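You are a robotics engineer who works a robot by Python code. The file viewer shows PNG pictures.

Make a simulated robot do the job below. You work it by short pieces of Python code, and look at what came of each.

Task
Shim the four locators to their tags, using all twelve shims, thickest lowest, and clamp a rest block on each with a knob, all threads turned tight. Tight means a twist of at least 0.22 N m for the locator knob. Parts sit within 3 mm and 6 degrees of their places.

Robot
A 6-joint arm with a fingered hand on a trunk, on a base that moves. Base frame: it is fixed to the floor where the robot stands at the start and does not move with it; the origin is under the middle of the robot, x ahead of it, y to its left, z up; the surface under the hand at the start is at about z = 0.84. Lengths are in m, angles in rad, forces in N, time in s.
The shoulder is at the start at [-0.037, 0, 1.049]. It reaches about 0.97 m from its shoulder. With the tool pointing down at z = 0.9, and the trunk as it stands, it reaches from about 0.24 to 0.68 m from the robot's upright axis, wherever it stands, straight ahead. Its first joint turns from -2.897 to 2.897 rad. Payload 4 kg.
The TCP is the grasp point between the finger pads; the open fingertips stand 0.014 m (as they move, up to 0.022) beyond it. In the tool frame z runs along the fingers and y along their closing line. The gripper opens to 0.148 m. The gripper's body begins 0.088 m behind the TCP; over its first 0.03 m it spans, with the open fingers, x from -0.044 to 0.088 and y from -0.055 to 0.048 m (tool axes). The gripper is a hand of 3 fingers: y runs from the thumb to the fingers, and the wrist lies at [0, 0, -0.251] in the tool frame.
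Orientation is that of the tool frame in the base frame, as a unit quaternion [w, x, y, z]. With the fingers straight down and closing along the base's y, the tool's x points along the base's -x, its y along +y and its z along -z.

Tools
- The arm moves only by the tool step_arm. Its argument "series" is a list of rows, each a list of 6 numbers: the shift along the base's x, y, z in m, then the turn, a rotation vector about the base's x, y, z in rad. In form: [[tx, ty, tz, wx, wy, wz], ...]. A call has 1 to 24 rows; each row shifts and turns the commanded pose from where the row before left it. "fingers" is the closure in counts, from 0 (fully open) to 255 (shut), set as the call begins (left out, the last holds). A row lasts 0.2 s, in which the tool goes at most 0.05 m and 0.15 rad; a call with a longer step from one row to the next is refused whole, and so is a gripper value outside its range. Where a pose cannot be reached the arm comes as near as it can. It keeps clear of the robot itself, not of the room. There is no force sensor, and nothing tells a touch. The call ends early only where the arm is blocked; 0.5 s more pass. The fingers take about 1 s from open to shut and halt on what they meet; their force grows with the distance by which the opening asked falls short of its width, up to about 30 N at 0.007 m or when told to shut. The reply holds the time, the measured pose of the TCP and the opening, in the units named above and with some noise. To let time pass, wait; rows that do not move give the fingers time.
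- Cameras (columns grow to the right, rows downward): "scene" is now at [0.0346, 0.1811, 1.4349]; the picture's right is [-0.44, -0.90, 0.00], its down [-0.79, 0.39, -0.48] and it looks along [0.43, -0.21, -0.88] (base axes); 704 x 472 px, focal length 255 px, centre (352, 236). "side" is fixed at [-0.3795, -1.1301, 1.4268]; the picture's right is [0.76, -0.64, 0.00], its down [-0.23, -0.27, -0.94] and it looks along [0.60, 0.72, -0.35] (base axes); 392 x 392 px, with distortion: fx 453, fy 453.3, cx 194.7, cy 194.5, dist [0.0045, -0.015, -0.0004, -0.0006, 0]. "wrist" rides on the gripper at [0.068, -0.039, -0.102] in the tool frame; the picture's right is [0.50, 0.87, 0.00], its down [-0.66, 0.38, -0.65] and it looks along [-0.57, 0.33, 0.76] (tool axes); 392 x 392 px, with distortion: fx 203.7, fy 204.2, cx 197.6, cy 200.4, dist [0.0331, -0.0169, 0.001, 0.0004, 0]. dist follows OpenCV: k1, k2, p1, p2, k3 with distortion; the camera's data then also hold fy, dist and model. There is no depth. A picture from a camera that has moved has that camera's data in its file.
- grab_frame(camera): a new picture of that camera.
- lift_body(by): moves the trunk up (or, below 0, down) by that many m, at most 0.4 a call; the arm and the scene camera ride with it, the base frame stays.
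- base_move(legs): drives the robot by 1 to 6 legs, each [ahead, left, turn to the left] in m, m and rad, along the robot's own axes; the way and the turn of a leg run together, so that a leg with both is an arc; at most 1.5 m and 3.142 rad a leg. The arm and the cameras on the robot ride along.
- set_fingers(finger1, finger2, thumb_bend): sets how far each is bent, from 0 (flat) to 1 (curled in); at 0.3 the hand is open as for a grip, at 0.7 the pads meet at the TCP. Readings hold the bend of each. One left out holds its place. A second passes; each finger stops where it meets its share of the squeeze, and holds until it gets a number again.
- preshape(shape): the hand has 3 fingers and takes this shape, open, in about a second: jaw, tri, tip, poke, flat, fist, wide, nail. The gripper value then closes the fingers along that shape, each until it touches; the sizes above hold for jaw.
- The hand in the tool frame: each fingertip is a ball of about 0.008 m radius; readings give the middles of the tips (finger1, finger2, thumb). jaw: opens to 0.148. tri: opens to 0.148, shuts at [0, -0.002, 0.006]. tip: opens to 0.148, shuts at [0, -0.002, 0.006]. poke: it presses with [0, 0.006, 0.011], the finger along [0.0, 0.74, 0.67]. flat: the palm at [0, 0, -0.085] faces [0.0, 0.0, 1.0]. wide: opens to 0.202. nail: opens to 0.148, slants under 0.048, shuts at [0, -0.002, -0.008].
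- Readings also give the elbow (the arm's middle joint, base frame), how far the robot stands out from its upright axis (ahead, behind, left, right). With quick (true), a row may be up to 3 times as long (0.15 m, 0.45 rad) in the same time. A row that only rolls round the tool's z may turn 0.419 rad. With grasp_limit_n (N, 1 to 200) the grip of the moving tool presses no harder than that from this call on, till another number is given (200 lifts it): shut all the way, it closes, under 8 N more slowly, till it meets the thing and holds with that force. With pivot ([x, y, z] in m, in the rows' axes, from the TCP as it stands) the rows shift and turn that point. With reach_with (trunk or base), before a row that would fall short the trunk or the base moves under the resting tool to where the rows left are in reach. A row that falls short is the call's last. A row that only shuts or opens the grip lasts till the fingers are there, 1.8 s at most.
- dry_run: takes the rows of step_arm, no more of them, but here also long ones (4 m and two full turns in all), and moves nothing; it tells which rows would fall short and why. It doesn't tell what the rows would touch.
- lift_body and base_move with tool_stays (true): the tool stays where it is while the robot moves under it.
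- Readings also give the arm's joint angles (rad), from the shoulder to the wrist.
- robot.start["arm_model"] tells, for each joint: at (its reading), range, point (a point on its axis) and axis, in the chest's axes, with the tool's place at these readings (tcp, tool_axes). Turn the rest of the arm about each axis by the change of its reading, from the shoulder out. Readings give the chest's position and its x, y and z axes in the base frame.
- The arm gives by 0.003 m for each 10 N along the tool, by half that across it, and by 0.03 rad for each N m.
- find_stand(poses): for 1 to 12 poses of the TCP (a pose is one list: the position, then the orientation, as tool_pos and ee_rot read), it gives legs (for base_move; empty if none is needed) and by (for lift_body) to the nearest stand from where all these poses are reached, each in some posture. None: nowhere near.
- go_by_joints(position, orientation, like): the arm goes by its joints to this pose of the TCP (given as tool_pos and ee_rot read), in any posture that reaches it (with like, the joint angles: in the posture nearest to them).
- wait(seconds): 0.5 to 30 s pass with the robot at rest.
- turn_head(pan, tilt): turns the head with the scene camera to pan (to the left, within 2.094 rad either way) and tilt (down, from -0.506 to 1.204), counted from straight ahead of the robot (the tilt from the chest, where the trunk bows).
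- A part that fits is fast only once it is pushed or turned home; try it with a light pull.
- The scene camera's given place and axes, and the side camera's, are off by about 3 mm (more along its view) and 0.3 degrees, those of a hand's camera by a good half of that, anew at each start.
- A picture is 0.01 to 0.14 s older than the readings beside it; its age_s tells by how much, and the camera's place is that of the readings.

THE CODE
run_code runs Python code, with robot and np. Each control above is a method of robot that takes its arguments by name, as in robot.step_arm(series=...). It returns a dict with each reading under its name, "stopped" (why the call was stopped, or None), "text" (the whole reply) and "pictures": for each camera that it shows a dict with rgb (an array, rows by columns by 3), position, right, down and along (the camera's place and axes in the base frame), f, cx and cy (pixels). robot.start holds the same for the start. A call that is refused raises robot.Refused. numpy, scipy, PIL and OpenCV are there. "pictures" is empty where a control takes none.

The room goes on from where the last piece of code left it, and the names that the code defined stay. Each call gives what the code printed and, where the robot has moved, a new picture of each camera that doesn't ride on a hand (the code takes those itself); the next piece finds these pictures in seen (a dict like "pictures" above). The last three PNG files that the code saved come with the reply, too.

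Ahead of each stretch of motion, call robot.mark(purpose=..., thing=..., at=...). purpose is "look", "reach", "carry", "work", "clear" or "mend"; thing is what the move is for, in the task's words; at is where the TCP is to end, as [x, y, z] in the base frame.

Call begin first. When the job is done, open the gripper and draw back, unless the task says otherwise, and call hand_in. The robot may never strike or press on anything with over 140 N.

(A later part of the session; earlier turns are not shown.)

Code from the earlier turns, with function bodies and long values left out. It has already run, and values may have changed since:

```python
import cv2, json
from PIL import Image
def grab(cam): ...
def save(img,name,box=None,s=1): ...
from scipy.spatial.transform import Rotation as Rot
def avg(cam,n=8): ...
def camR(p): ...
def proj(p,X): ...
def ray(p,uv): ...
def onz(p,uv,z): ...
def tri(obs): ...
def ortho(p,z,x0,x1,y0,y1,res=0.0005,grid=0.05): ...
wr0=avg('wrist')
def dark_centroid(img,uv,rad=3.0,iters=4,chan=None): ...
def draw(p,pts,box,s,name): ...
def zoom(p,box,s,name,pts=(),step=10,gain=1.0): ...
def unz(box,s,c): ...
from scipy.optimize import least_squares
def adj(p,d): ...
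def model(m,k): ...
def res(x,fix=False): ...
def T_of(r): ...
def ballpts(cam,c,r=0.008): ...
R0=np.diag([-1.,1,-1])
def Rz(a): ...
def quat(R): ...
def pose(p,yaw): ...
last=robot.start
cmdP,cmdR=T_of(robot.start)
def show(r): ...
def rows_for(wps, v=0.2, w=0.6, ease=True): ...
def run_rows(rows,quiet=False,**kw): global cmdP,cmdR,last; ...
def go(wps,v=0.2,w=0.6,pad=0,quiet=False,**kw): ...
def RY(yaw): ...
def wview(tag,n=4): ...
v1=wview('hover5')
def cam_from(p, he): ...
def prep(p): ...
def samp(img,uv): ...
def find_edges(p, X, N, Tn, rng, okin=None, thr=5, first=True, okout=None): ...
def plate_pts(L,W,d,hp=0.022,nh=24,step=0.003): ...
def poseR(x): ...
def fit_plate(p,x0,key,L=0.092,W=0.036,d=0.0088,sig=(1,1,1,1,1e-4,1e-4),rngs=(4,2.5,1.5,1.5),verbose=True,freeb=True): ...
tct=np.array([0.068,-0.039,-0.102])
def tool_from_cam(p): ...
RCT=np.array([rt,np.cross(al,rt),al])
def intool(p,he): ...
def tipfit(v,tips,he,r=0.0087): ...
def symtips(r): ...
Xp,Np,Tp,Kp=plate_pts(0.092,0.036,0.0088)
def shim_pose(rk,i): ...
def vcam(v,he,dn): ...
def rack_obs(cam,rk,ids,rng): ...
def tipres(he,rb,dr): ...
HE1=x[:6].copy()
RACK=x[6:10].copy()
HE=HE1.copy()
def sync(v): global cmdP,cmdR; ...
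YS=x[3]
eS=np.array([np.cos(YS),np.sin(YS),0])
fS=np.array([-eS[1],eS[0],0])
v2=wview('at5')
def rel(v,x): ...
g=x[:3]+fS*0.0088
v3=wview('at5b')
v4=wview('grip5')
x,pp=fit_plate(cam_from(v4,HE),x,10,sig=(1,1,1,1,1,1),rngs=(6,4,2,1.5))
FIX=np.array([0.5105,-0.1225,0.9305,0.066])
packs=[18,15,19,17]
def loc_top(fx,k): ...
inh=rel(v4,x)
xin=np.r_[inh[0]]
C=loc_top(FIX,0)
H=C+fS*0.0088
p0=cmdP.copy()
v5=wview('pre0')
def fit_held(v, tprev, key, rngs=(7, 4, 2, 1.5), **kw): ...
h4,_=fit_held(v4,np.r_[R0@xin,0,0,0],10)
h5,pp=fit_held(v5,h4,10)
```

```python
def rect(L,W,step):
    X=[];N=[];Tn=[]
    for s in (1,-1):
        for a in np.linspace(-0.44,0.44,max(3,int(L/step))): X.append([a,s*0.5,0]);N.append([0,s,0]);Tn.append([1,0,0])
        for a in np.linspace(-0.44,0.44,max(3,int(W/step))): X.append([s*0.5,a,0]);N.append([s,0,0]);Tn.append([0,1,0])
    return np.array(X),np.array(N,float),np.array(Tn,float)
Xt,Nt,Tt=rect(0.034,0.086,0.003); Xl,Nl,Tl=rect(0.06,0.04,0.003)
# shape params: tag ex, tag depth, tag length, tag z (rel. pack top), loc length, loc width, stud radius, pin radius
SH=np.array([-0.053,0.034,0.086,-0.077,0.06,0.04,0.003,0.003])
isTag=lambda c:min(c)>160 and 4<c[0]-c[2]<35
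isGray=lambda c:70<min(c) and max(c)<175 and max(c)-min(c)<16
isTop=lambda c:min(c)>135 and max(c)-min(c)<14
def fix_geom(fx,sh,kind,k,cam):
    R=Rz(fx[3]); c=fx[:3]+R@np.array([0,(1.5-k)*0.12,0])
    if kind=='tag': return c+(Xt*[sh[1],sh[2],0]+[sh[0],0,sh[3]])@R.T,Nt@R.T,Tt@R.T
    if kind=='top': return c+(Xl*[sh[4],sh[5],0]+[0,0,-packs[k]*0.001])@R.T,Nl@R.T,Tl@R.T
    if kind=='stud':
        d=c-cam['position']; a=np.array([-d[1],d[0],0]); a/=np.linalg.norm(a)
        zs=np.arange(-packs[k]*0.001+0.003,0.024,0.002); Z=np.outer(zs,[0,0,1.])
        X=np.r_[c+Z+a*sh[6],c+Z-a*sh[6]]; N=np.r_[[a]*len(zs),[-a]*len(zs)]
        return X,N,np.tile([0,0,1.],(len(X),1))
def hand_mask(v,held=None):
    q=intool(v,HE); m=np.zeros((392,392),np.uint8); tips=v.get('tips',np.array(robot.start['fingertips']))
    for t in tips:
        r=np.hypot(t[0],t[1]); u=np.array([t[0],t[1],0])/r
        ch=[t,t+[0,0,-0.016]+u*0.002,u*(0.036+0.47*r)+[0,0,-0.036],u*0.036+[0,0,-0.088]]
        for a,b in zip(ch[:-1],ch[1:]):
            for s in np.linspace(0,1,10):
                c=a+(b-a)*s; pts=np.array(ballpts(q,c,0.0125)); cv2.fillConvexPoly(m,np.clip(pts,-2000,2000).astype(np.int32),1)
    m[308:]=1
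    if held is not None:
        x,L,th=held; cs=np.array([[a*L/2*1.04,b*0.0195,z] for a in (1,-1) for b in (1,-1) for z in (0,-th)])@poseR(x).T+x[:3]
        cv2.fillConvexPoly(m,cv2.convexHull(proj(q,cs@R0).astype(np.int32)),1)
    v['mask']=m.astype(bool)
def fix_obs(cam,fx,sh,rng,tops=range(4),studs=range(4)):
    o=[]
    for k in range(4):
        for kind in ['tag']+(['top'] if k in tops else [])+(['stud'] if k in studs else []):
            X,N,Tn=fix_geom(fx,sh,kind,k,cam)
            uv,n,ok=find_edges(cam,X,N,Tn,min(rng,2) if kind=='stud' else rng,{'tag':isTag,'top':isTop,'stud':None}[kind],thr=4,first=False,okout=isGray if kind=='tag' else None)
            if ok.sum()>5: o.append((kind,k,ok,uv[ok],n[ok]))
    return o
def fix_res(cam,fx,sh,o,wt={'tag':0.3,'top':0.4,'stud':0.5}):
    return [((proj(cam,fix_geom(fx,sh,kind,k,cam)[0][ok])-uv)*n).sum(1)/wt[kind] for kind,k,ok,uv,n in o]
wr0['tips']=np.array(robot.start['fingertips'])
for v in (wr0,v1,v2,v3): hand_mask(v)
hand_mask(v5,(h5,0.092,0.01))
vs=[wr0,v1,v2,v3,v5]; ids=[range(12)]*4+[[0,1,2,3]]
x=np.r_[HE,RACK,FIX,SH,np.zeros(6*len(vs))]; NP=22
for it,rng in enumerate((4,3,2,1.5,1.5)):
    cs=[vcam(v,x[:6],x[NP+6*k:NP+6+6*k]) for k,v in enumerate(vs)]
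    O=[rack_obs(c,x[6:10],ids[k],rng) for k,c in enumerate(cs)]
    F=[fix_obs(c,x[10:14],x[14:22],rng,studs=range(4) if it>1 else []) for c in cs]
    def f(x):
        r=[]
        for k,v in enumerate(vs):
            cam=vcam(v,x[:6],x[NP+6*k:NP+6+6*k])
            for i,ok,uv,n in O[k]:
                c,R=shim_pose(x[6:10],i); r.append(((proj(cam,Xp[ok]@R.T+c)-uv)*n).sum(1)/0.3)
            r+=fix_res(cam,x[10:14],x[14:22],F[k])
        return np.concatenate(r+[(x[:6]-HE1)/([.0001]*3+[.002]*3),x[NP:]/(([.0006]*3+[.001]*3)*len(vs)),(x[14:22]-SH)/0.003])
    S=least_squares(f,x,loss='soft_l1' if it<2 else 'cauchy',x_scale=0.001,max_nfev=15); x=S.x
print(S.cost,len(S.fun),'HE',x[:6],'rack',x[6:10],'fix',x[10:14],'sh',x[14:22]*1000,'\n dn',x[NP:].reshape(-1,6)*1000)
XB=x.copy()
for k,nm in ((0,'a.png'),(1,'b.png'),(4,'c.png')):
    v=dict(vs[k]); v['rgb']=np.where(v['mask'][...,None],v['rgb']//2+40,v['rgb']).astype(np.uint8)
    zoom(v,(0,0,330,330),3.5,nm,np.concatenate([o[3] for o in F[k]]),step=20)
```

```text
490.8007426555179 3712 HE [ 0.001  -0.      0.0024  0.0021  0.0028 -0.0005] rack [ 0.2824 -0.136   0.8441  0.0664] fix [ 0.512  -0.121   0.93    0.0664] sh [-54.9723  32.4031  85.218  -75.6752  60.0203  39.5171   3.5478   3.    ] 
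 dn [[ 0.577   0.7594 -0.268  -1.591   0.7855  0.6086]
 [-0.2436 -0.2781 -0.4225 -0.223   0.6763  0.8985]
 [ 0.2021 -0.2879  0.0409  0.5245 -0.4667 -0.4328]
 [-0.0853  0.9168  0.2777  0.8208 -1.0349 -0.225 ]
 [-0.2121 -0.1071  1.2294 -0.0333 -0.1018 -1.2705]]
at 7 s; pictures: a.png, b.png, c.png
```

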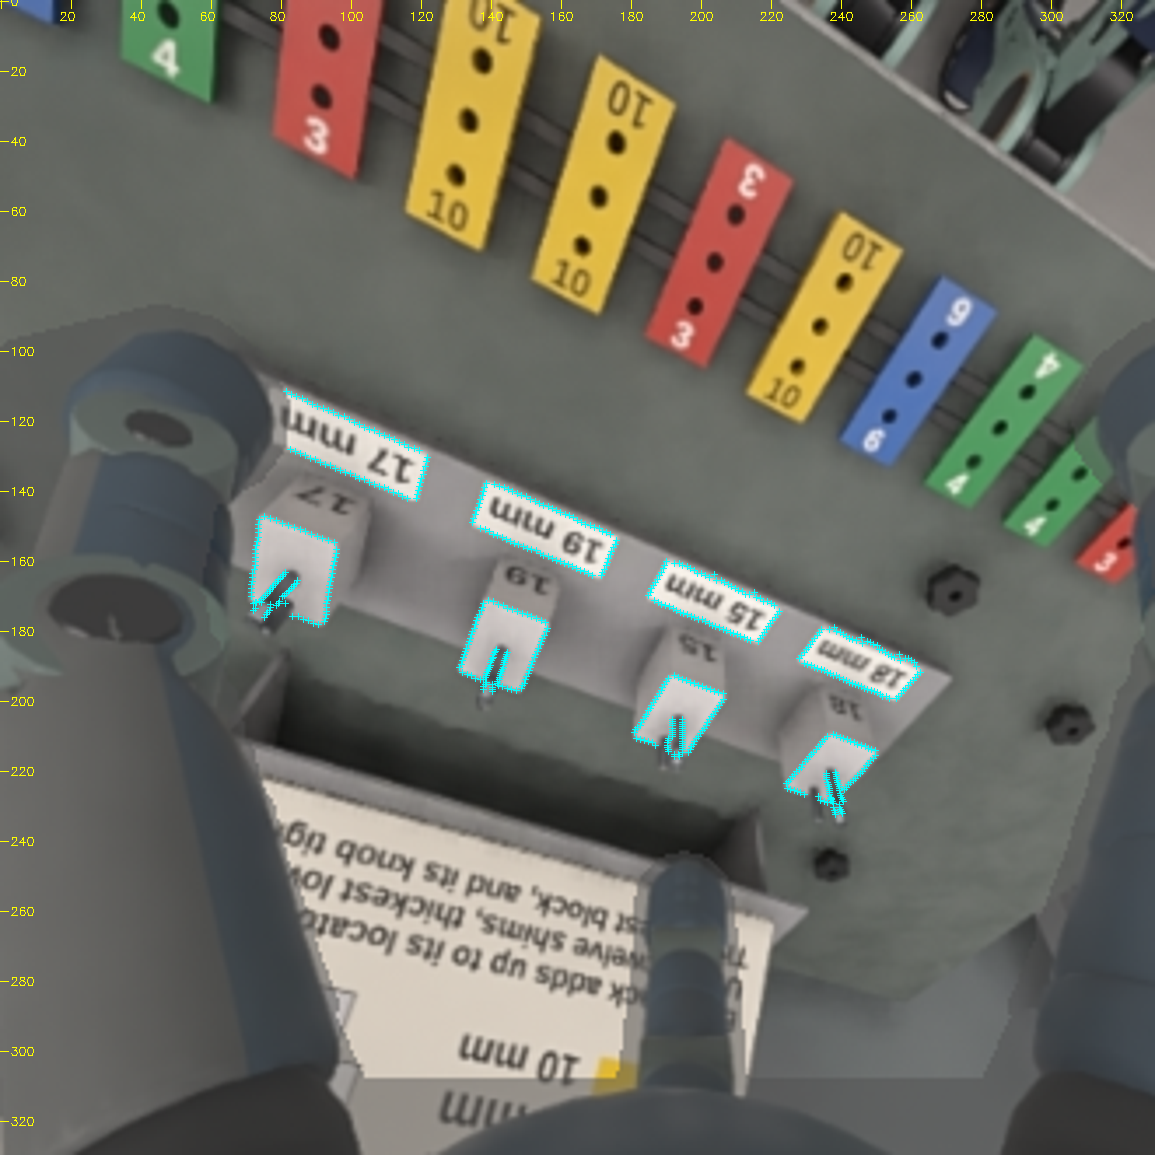

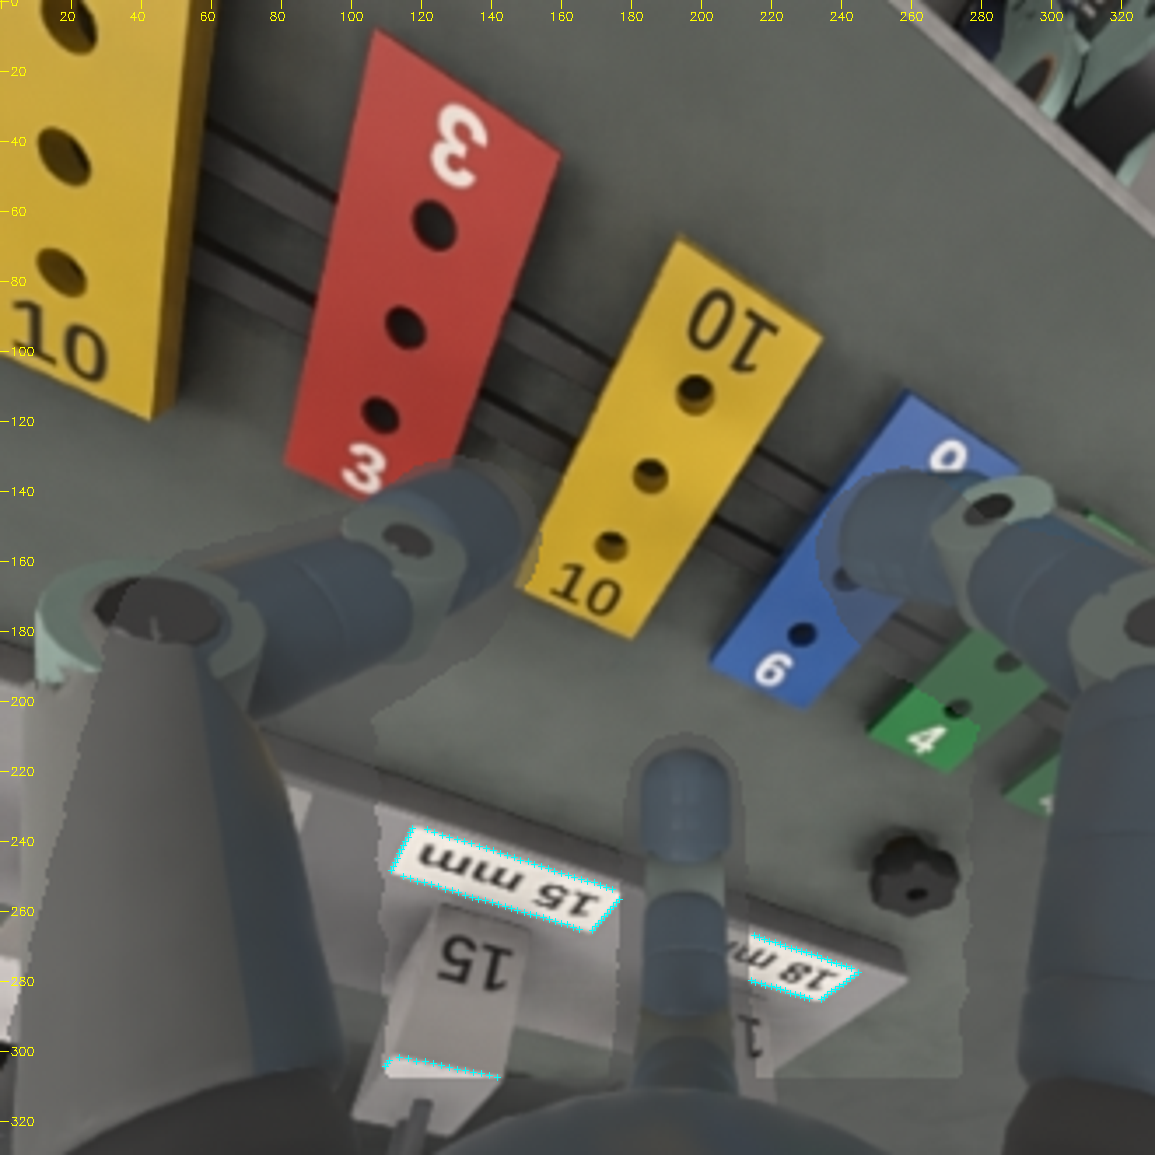

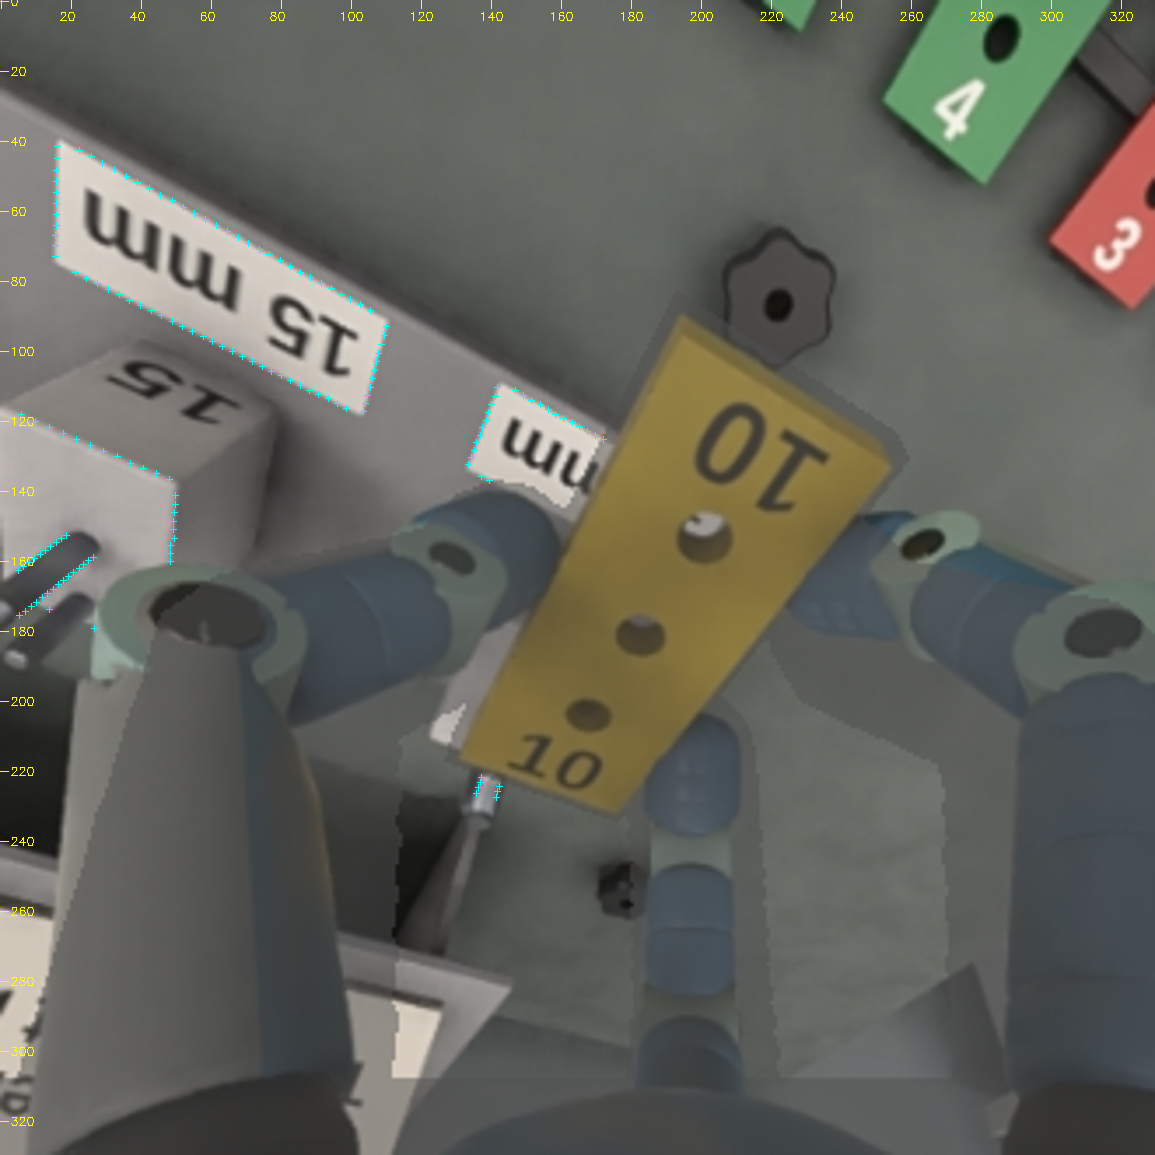

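```python
HE=XB[:6].copy(); RACK=XB[6:10].copy(); FIX=XB[10:14].copy(); SH=XB[14:22].copy()
c5=vcam(v5,HE,XB[NP+24:NP+30])
def ring(c,r,n=12): return [c+r*np.array([np.cos(a),np.sin(a),0]) for a in np.linspace(0,2*np.pi,n,endpoint=False)]
def stud_xy(k): 
    c=loc_top(FIX,k); c[2]=FIX[2]; return c
eS=np.array([np.cos(FIX[3]),np.sin(FIX[3]),0]); fS=np.array([-eS[1],eS[0],0]); YS=FIX[3]
a=zoom(v5,(120,205,160,245),16,None,[proj(c5,stud_xy(0)+[0,0,z]) for z in (0.02,0.025,0.03,0.035)],gain=1.4)
b=zoom(v5,(0,150,40,190),16,None,[proj(c5,loc_top(FIX,1)+eS*0.022+[0,0,z]) for z in (0,0.02,0.025,0.03)]+[proj(c5,loc_top(FIX,1))],gain=1.4)
Image.fromarray(np.hstack([a,b])).save('a.png')
c0=vcam(wr0,HE,XB[NP:NP+6])
zoom(wr0,(60,140,160,215),12,'b.png',[proj(c0,stud_xy(k)+[0,0,z]) for k in (2,3) for z in (0.02,0.025,0.03,0.035)],gain=1.4);
```

```text
at 7 s; pictures: a.png, b.png
```

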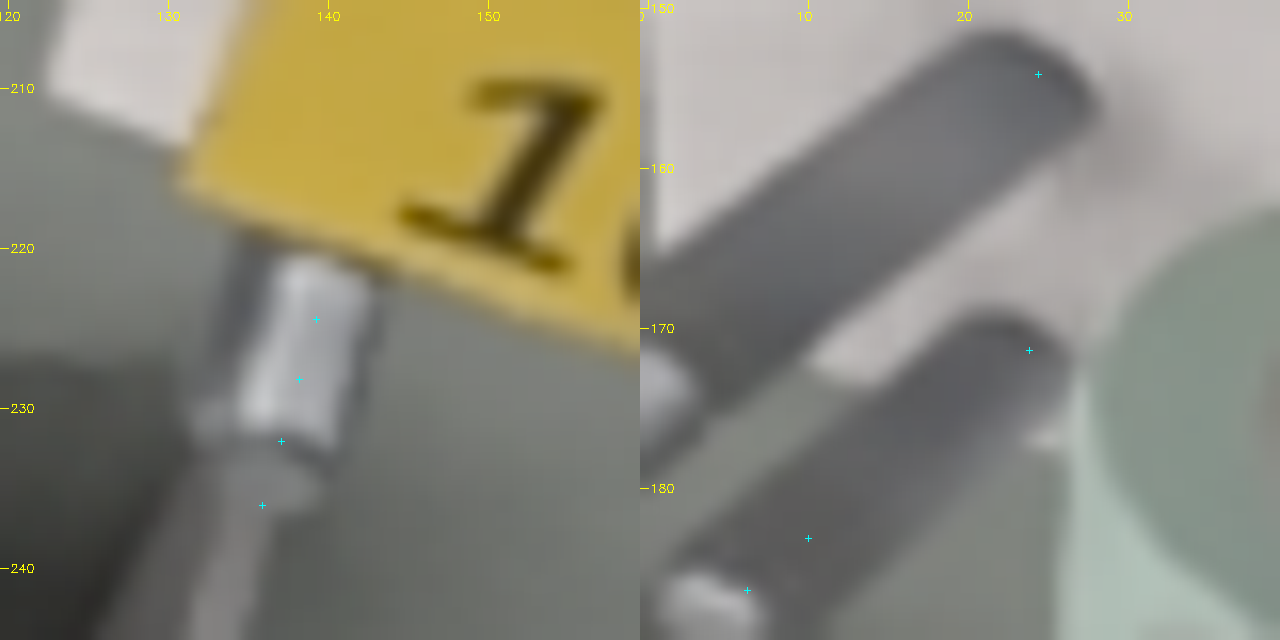

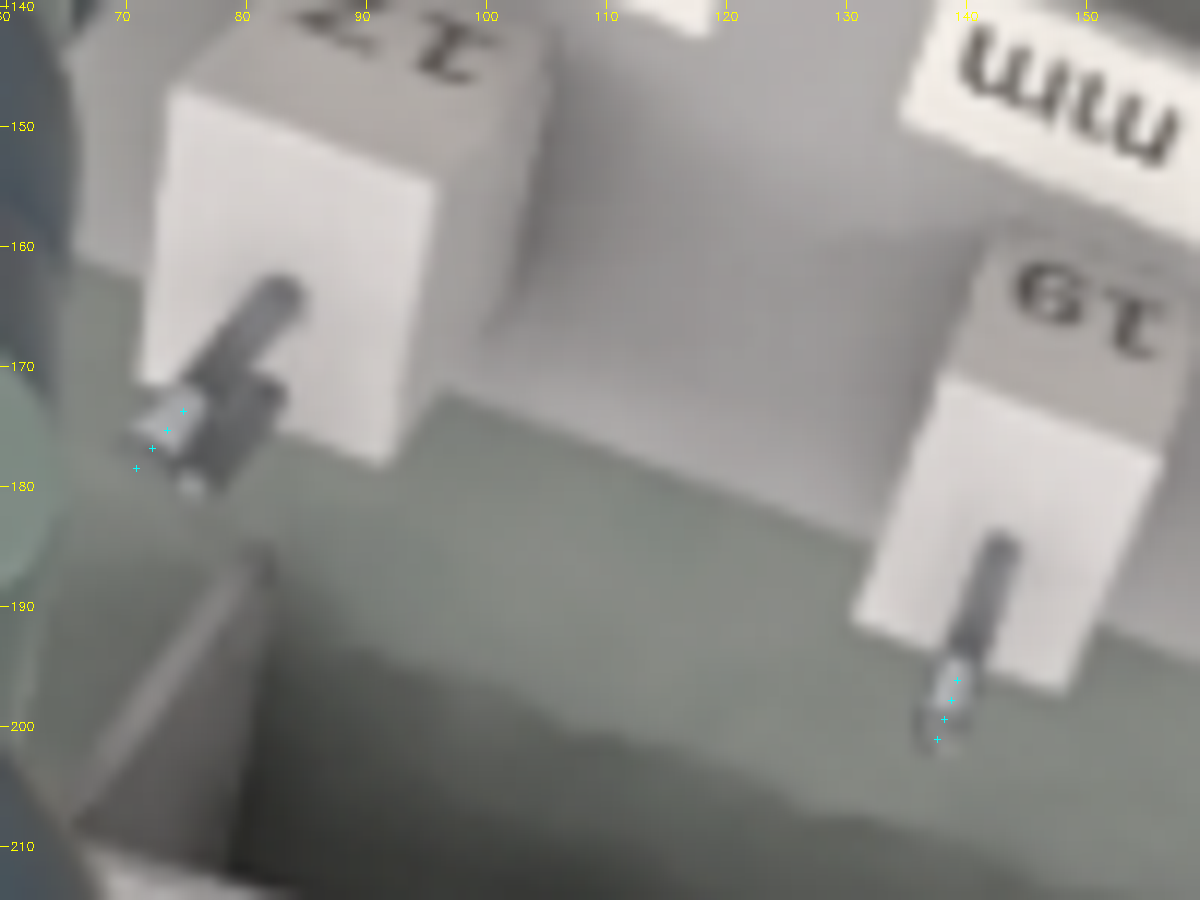

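```python
ZT=0.032
def locate(v,held=None,rngs=(4,2.5,1.5,1.5),rack=(),tops=range(4),studs=range(4),draw=None):
    hand_mask(v,held); dn=np.zeros(6)
    for it,rng in enumerate(rngs):
        cam=vcam(v,HE,dn); F=fix_obs(cam,FIX,SH,rng,tops,studs if it>1 else []); O=rack_obs(cam,RACK,rack,rng)
        def f(d):
            cam=vcam(v,HE,d); r=fix_res(cam,FIX,SH,F)
            for i,ok,uv,n in O:
                c,R=shim_pose(RACK,i); r.append(((proj(cam,Xp[ok]@R.T+c)-uv)*n).sum(1)/0.3)
            return np.concatenate(r+[3*d/([.0007]*3+[.0011]*3)])
        S=least_squares(f,dn,loss='soft_l1' if it<2 else 'cauchy',x_scale=0.001); dn=S.x
    v['dn']=dn; v['F']=F; v['held']=held; v['rack']=rack; v['tops']=tops; v['studs']=studs
    cam=vcam(v,HE,dn); nom=intool(v,HE)
    R=camR(cam).T@camR(nom); P=cam['position']-R@nom['position']
    v['P'],v['R'],v['cam']=P,R,cam
    print('locate dn',dn*1000,[(a,b,int(c.sum())) for a,b,c,_,_ in F],'mad %.2f'%np.median(np.abs(S.fun[:-6])))
    if draw: zoom(v,(0,0,392,330),3,draw,np.concatenate([o[3] for o in F]),step=20)
    return P,R
def held_world(v,h): 
    A=v['R']@R0; return v['P']+A@h[:3], A@poseR(h)
def tool_for(h,c,Rw):
    A=Rw@poseR(h).T; return c-A@h[:3], A@R0
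def use(v):
    global cmdP,cmdR
    print('  true-cmd',(v['P']-cmdP)*1000,Rot.from_matrix(v['R']@cmdR.T).as_rotvec()); cmdP,cmdR=v['P'].copy(),v['R'].copy()
def report(v,h,k,th):
    c,Rw=held_world(v,h); b=c-Rw[:,2]*th; d=b-stud_xy(k); e=Rot.from_matrix(Rw@Rz(-YS)).as_rotvec()
    print('  hole vs stud mm: e %.2f f %.2f; bottom over pack-top %.1f; rot'%(d@eS*1000,d@fS*1000,d[2]*1000),e); return d,e
locate(v5,(h5,0.092,0.01),rack=[0,1,2,3]); use(v5)
P,R=tool_for(h5,stud_xy(0)+[0,0,ZT+0.004+0.010],Rz(YS))
go([(P-eS*0.02+[0,0,0.004],R,0.15),(P,R,0.06)],pad=1)
v6=wview('hov0'); h6,pp=fit_held(v6,h5,10)
locate(v6,(h6,0.092,0.01),draw='a.png'); report(v6,h6,0,0.01);
```

```text
locate dn [-0.1775 -0.1067  1.2312 -0.0474  0.0246 -1.2566] [('tag', 0, 25), ('stud', 0, 7), ('tag', 1, 78), ('top', 1, 23), ('stud', 1, 25)] mad 0.26
  true-cmd [-0.1278 -0.1923  1.2277] [-0.      0.     -0.0013]
t 9.1 p [0.4994 0.0636 0.9771] rv [ 0.016 -0.014  0.072] w 0.0439 stop None | err [ 0.7882 -3.2402 -1.8775] 
   tips [[0.0183, 0.0151, 0.004], [-0.0189, 0.0152, 0.0041], [-0.0001, -0.0329, 0.0059]] q [-0.12, 0.325, 0.0, 1.562, -0.007, 1.059, -1.52]
fit 10 [ 0.0009 -0.008  -0.0034] yaw -0.0044 tilt [-0.0001  0.0024] bias [ 0.0144 -0.0871 -0.0265] n 144 mad 0.08
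locate dn [ 0.4197 -0.3147 -0.7562  0.0039 -0.098   0.125 ] [('tag', 0, 78), ('top', 0, 17), ('tag', 1, 10), ('top', 1, 25), ('stud', 1, 14)] mad 0.55
  hole vs stud mm: e 0.80 f -1.94; bottom over pack-top 33.9; rot [ 0.0144 -0.0105  0.0002]
at 9 s; pictures: scene, side, a.png
```

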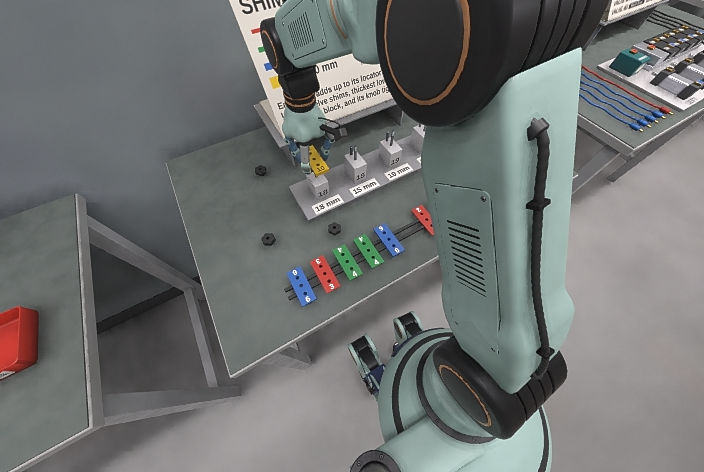

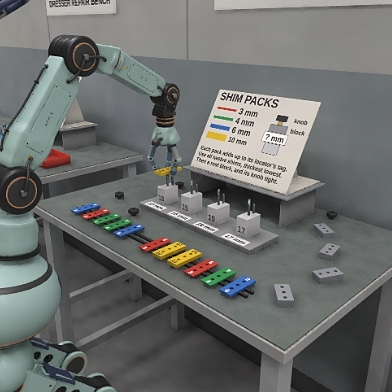

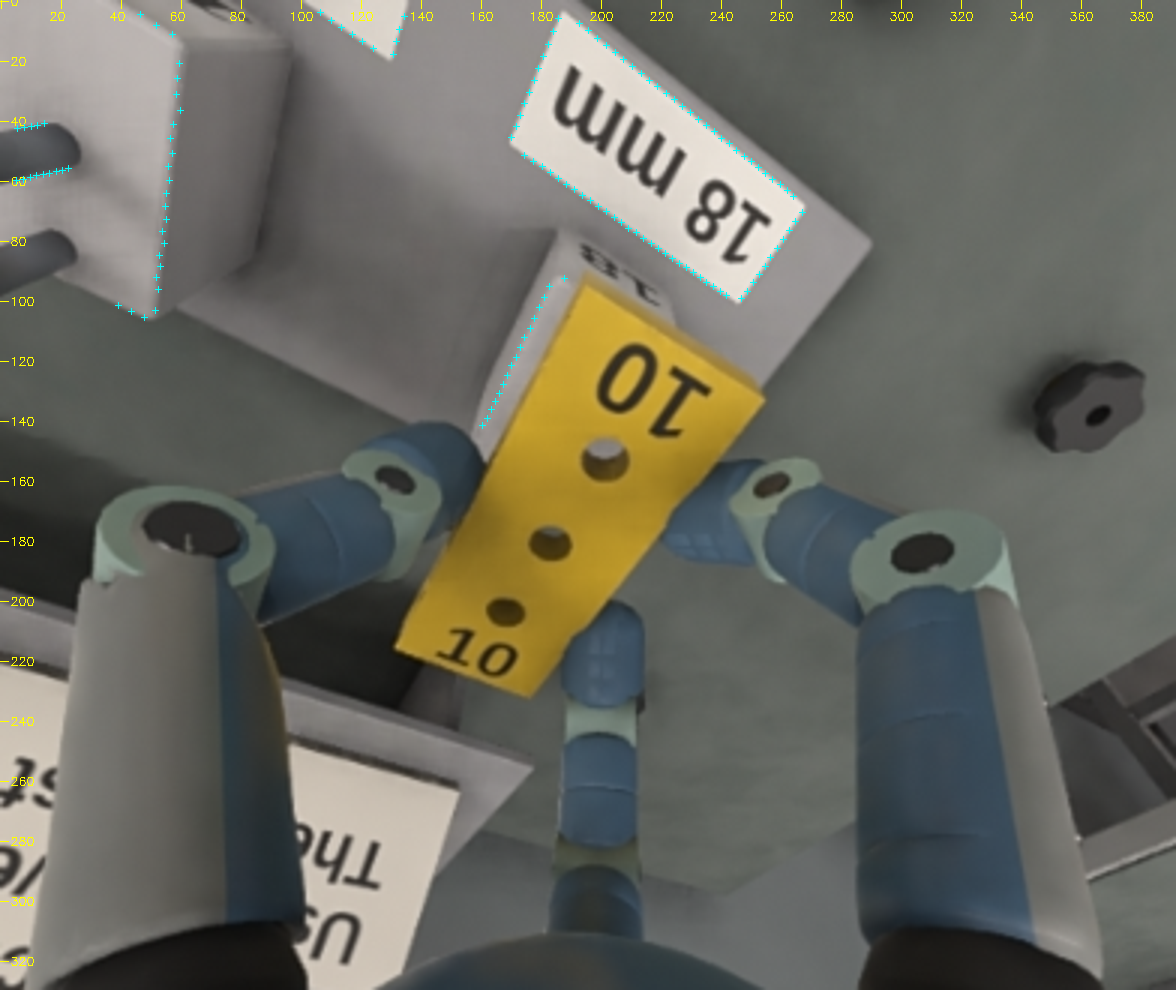

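```python
def BA(vs,ids,freeHEt=0.0001,iters=(2.5,1.5,1.5),verbose=True):
    global HE,RACK,FIX,SH
    NP=14+len(SH)
    x=np.r_[HE,RACK,FIX,SH,np.concatenate([v.get('dn',np.zeros(6)) for v in vs])]
    for it,rng in enumerate(iters):
        cs=[vcam(v,x[:6],x[NP+6*k:NP+6+6*k]) for k,v in enumerate(vs)]
        O=[rack_obs(c,x[6:10],ids[k],rng) for k,c in enumerate(cs)]
        F=[fix_obs(c,x[10:14],x[14:NP],rng,v.get('tops',range(4)),v.get('studs',range(4))) for c,v in zip(cs,vs)]
        def f(x):
            r=[]
            for k,v in enumerate(vs):
                cam=vcam(v,x[:6],x[NP+6*k:NP+6+6*k])
                for i,ok,uv,n in O[k]:
                    c,R=shim_pose(x[6:10],i); r.append(((proj(cam,Xp[ok]@R.T+c)-uv)*n).sum(1)/0.3)
                r+=fix_res(cam,x[10:14],x[14:NP],F[k])
            return np.concatenate(r+[(x[:6]-HE1)/([freeHEt]*3+[.002]*3),2*x[NP:]/(([.0007]*3+[.0011]*3)*len(vs)),(x[14:NP]-SH)/0.003])
        S=least_squares(f,x,loss='soft_l1',x_scale=0.001,max_nfev=12); x=S.x
    HE,RACK,FIX,SH=x[:6].copy(),x[6:10].copy(),x[10:14].copy(),x[14:NP].copy()
    for k,v in enumerate(vs):
        v['dn']=x[NP+6*k:NP+6+6*k].copy(); v['F']=F[k]; v['cam']=vcam(v,HE,v['dn'])
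    print(S.cost,len(S.fun),'HE',HE,'rack',RACK,'fix',FIX,'\nsh',SH*1000,'\n dn',x[NP:].reshape(-1,6)*1000)
    if verbose:
        for k,v in enumerate(vs):
            rr=fix_res(v['cam'],FIX,SH,F[k],{'tag':1,'top':1,'stud':1,'plate':1})
            print(v.get('tag'),[(o[0],o[1],round(float(np.median(r)),2),round(float(np.median(np.abs(r))),2)) for o,r in zip(F[k],rr)])
for k,v in enumerate([wr0,v1,v2,v3]): v['dn']=XB[22+6*k:28+6*k]
BA([wr0,v1,v3,v5,v6],[range(12)]*3+[[0,1,2,3],[]])
cam=v6['cam']
pts=[proj(cam,X) for k in (0,1) for kind in ('tag','top','stud') for X in fix_geom(FIX,SH,kind,k,cam)[0]]
zoom(v6,(0,0,140,120),9,'a.png',pts); zoom(v6,(140,0,300,160),7,'b.png',pts);
```

```text
634.6614763422575 3471 HE [ 0.001  -0.      0.0024  0.0026  0.0037 -0.0017] rack [ 0.2824 -0.1362  0.8442  0.0675] fix [ 0.512  -0.1209  0.9302  0.0678] 
sh [-55.0374  32.2759  85.1699 -75.7038  59.9446  39.2095   3.6192   3.    ] 
 dn [[ 0.6058  0.4391 -0.1138 -0.9977  0.2599  0.3459]
 [-0.2465 -0.465  -0.2351  0.0064  0.4093  0.5247]
 [-0.087   0.6974  0.4593  1.0489 -1.2907 -0.3886]
 [-0.2611 -0.1486  1.4072  0.0885  0.1726 -1.6455]
 [ 0.2299 -0.1946 -0.7188 -0.0588 -0.2045  0.2492]]
None [('tag', 0, -0.15, 0.15), ('top', 0, -0.12, 0.13), ('stud', 0, 0.13, 0.17), ('tag', 1, -0.12, 0.12), ('top', 1, -0.07, 0.09), ('stud', 1, 0.19, 0.22), ('tag', 2, -0.05, 0.11), ('top', 2, -0.07, 0.08), ('stud', 2, 0.04, 0.14), ('tag', 3, -0.03, 0.1), ('top', 3, 0.01, 0.11), ('stud', 3, 0.1, 0.13)]
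hover5 [('tag', 0, -0.01, 0.07), ('tag', 1, -0.01, 0.06), ('top', 1, -0.27, 0.27)]
at5b [('tag', 1, -0.05, 0.08)]
pre0 [('tag', 0, 0.03, 0.07), ('stud', 0, 0.91, 0.91), ('tag', 1, 0.01, 0.06), ('top', 1, 0.02, 0.13), ('stud', 1, -0.06, 0.06)]
hov0 [('tag', 0, 0.08, 0.08), ('top', 0, 0.19, 0.22), ('tag', 1, 0.17, 0.17), ('top', 1, 0.25, 0.45), ('stud', 1, -0.27, 0.27)]
at 9 s; pictures: a.png, b.png
```

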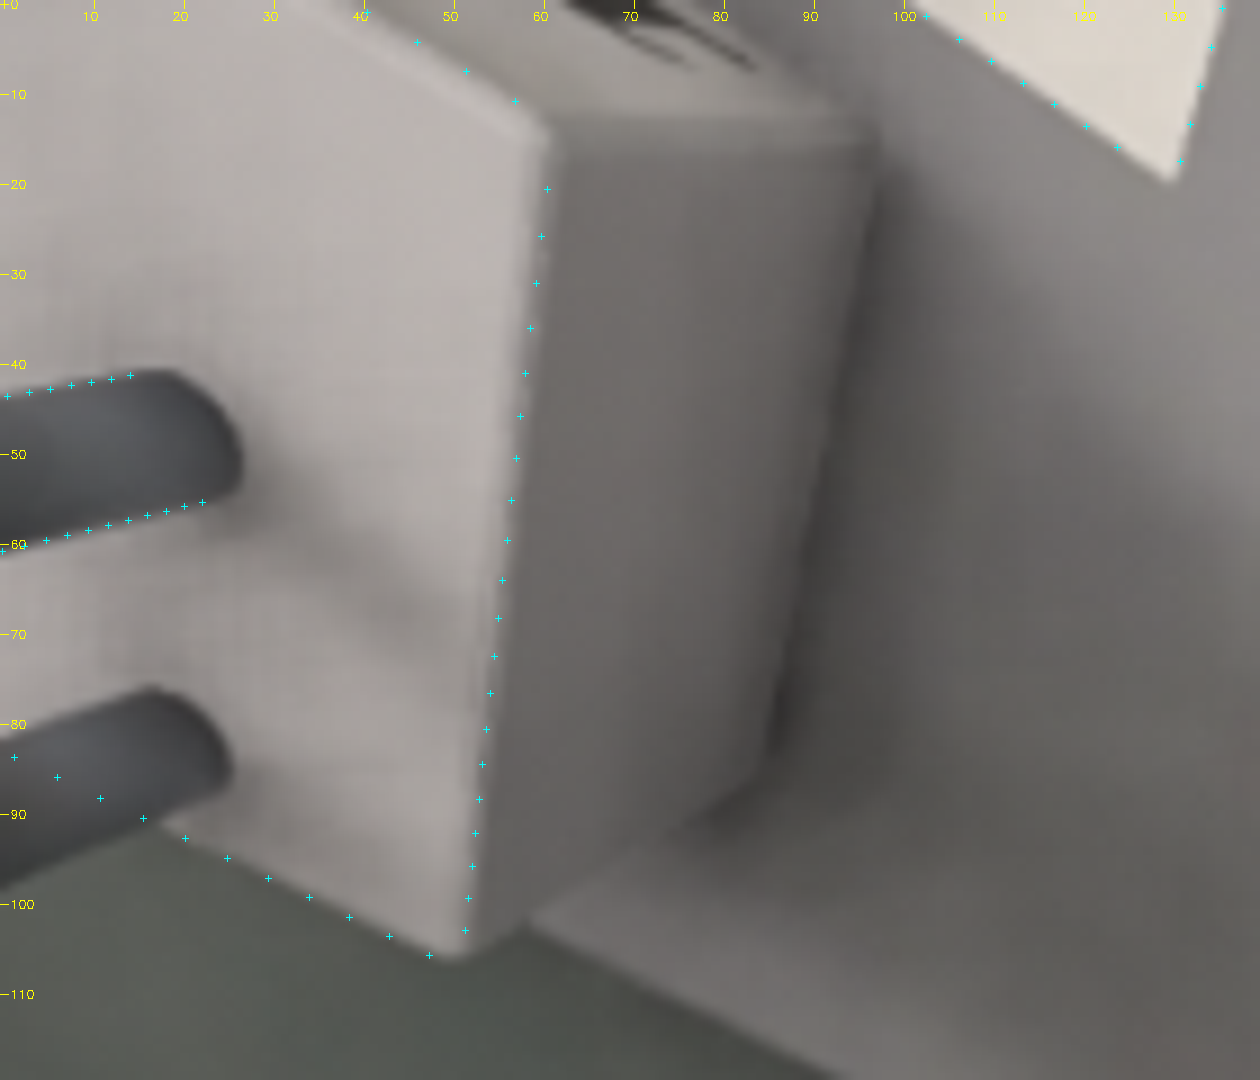

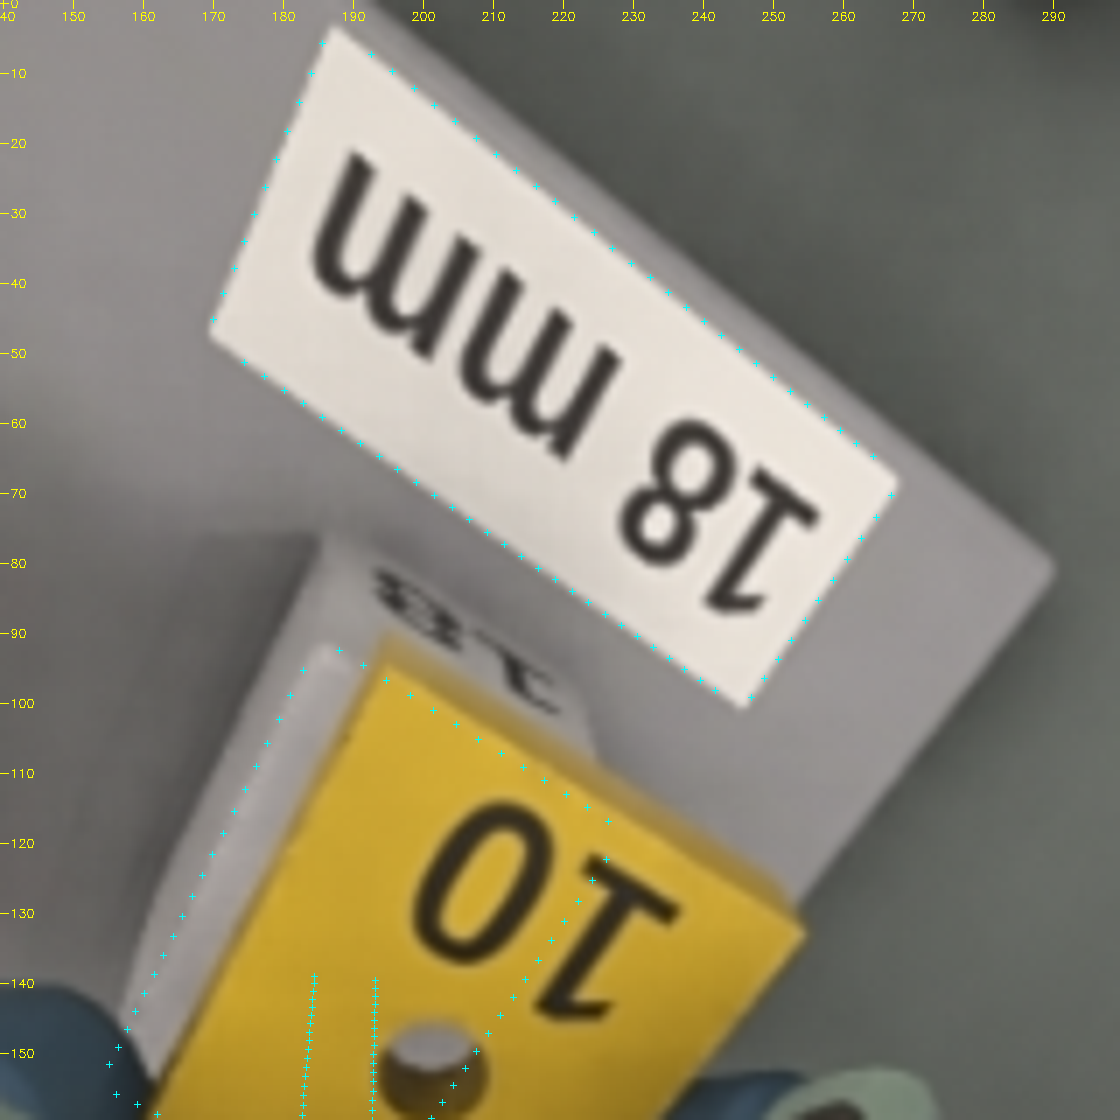

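```python
def setaxes():
    global eS,fS,YS
    YS=FIX[3]; eS=np.array([np.cos(YS),np.sin(YS),0]); fS=np.array([-eS[1],eS[0],0])
setaxes()
h6,pp=fit_held(v6,h6,10); locate(v6,(h6,0.092,0.01)); report(v6,h6,0,0.01); use(v6)
P,R=tool_for(h6,stud_xy(0)+[0,0,ZT+0.0015+0.010],Rz(YS))
go([(P,R,0.03)],pad=1)
v7=wview('hov0b'); h7,pp=fit_held(v7,h6,10)
locate(v7,(h7,0.092,0.01),draw='a.png'); report(v7,h7,0,0.01);
```

```text
fit 10 [ 0.0008 -0.008  -0.0034] yaw -0.0029 tilt [-0.0005  0.0027] bias [ 0.0144 -0.0871 -0.0265] n 144 mad 0.08
locate dn [ 0.2407 -0.2006 -0.621  -0.0626 -0.1106  0.1167] [('tag', 0, 78), ('top', 0, 17), ('tag', 1, 9), ('top', 1, 24), ('stud', 1, 14)] mad 0.34
  hole vs stud mm: e 0.79 f -1.87; bottom over pack-top 33.8; rot [ 0.0139 -0.0102  0.0003]
  true-cmd [ 0.5965 -2.2406 -1.4035] [-0.0033 -0.0021  0.0014]
t 10.0 p [0.4989 0.0657 0.9777] rv [ 0.004 -0.008  0.072] w 0.0457 stop None | err [ 0.4647 -0.9002  0.4988] 
   tips [[0.0229, 0.0158, 0.0053], [-0.0223, 0.0147, 0.0049], [-0.0001, -0.0329, 0.0059]] q [-0.131, 0.326, 0.0, 1.559, -0.023, 1.07, -1.503]
fit 10 [ 0.0009 -0.0073 -0.0042] yaw -0.0038 tilt [-0.0359  0.0003] bias [-0.0277 -0.0588 -0.0379] n 141 mad 0.09
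locate dn [ 0.2334  0.5881  0.4665  0.0452 -0.0996  0.2471] [('tag', 0, 78), ('top', 0, 17), ('tag', 1, 10), ('top', 1, 24), ('stud', 1, 11)] mad 0.38
  hole vs stud mm: e 0.17 f 0.32; bottom over pack-top 32.8; rot [-0.0329 -0.0091 -0.0008]
at 10 s; pictures: scene, side, a.png
```

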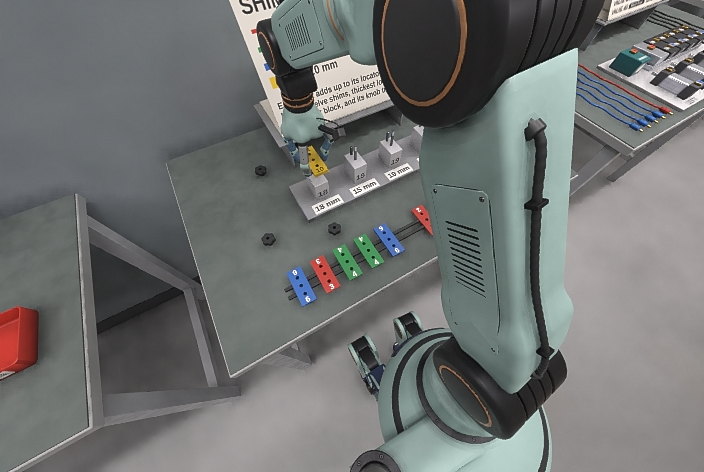

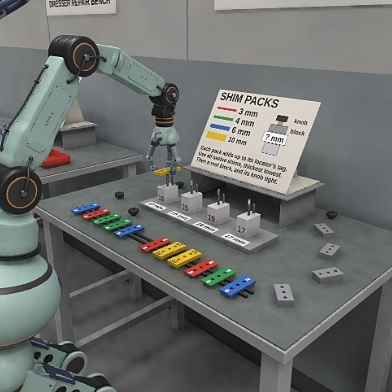

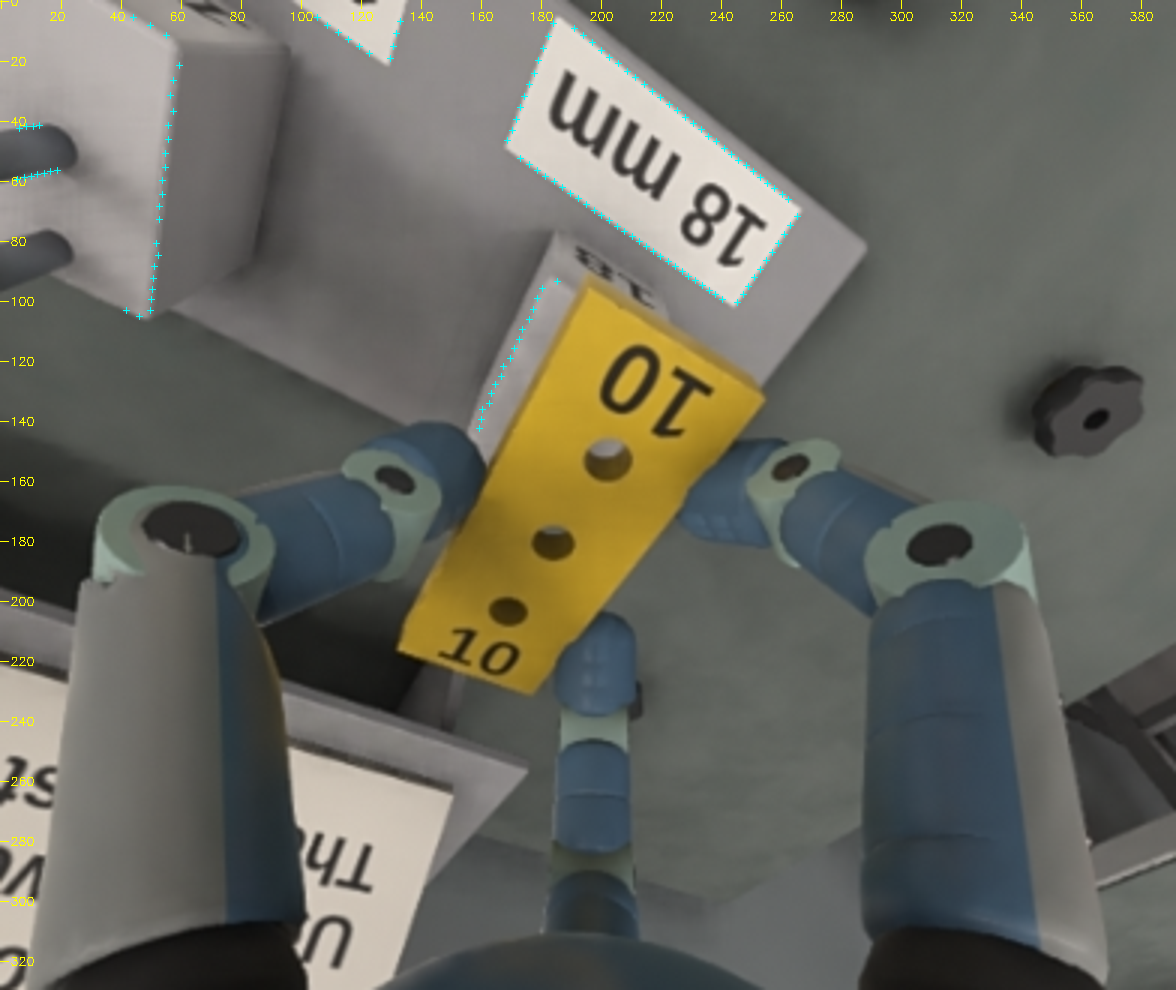

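```python
use(v7)
go([(cmdP+[0,0,-0.016]-fS*0.0002,cmdR,0.03)],pad=0)
v8=wview('in0'); h8,pp=fit_held(v8,h7,10)
locate(v8,(h8,0.092,0.01),draw='a.png'); report(v8,h8,0,0.01);
```

```text
true-cmd [-0.0236  0.0076  0.0527] [ 0.0023 -0.0043  0.0002]
t 11.1 p [0.4981 0.0649 0.9599] rv [ 0.004 -0.008  0.072] w 0.0459 stop None | err [-0.3252 -1.5083 -1.3539] 
   tips [[0.0229, 0.0158, 0.0053], [-0.0235, 0.0162, 0.0046], [-0.0001, -0.0329, 0.0059]] q [-0.127, 0.344, 0.0, 1.581, -0.023, 1.03, -1.504]
fit 10 [ 0.0011 -0.0073 -0.0046] yaw -0.0042 tilt [-0.0308  0.0047] bias [ 0.0336 -0.0212 -0.0543] n 131 mad 0.09
locate dn [ 1.3715 -0.0622 -0.9056 -0.175  -0.0666  0.0393] [('tag', 0, 78), ('top', 0, 6), ('tag', 1, 10), ('top', 1, 25)] mad 0.27
  hole vs stud mm: e 0.20 f -0.51; bottom over pack-top 16.1; rot [-0.0274 -0.004   0.0002]
at 11 s; pictures: scene, side, a.png
```

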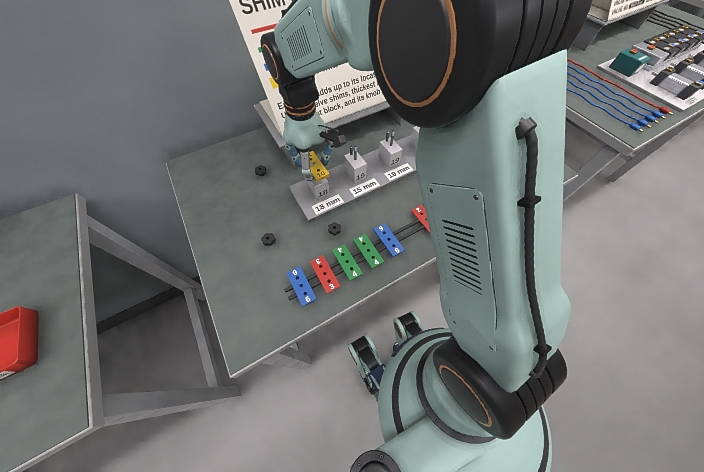

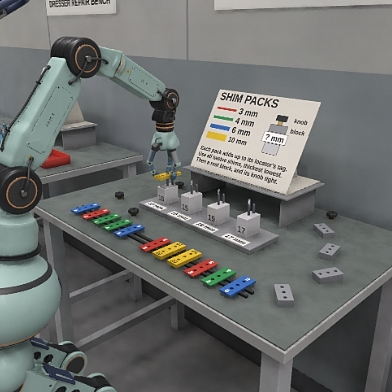

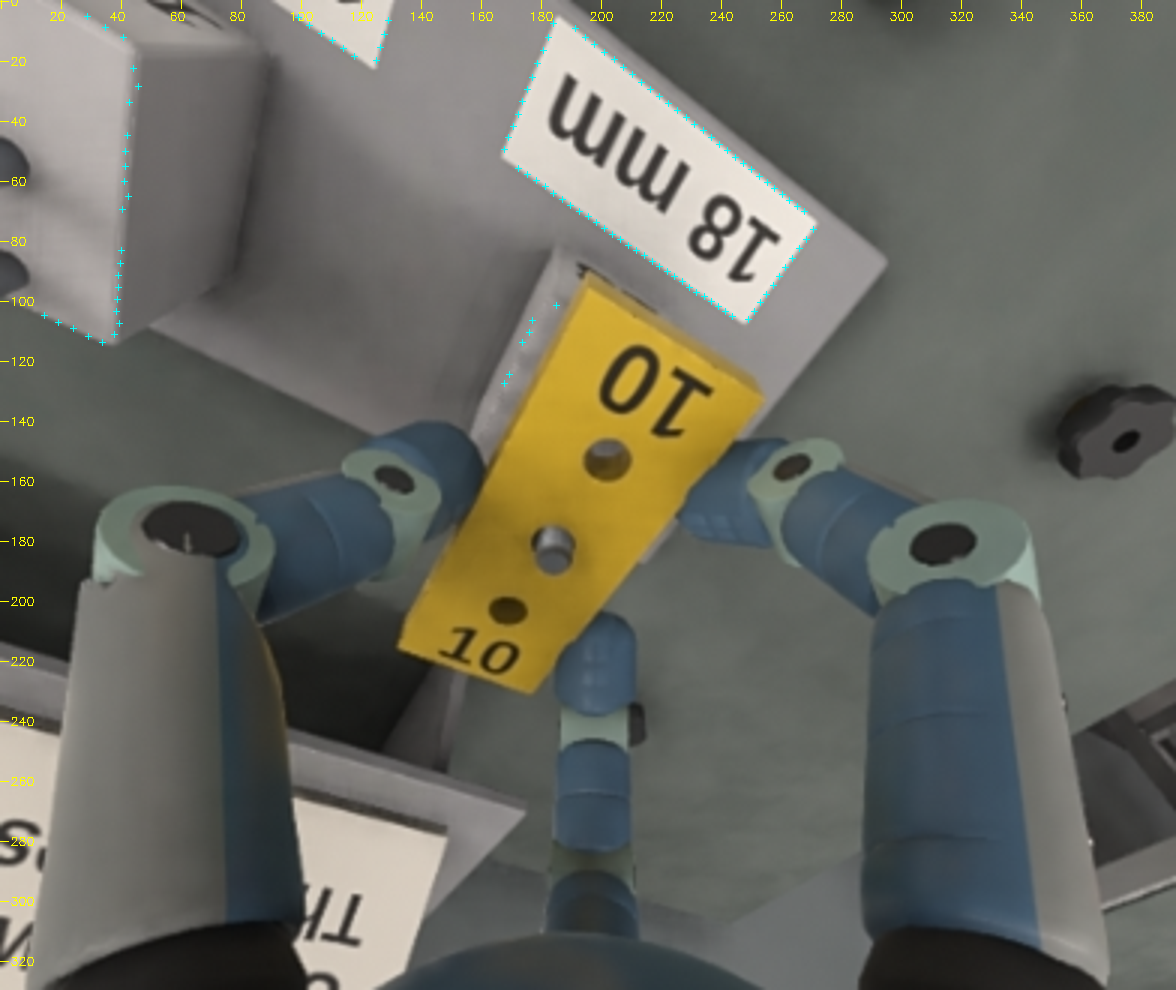

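```python
use(v8)
go([(cmdP+[0,0,-0.0325]+fS*0.0005,cmdR,0.04)],pad=0)
v9=wview('seat0'); h9,pp=fit_held(v9,h8,10)
locate(v9,(h9,0.092,0.01),tops=[1],studs=[],draw='a.png'); report(v9,h9,0,0.01);
```

```text
true-cmd [-0.0738 -0.6909 -0.266 ] [0.0007 0.0004 0.0014]
t 12.6 p [0.4984 0.0653 0.9292] rv [ 0.006 -0.006  0.072] w 0.045 stop None | err [ 0.0824 -0.9162  0.7122] 
   tips [[0.0245, 0.0165, 0.0063], [-0.0238, 0.0158, 0.0062], [-0.0003, -0.0333, 0.0072]] q [-0.126, 0.386, 0.0, 1.613, -0.023, 0.958, -1.504]
fit 10 [ 0.0007 -0.0068 -0.005 ] yaw -0.0033 tilt [-0.0456  0.0019] bias [ 0.0003 -0.0193 -0.057 ] n 94 mad 0.05
locate dn [-0.5095 -0.2846 -0.5369 -0.0815  0.0281  0.0847] [('tag', 0, 78), ('tag', 1, 8), ('top', 1, 13)] mad 0.32
  hole vs stud mm: e 0.71 f -0.52; bottom over pack-top -15.9; rot [-0.043  -0.0059  0.0001]
at 13 s; pictures: scene, side, a.png
```

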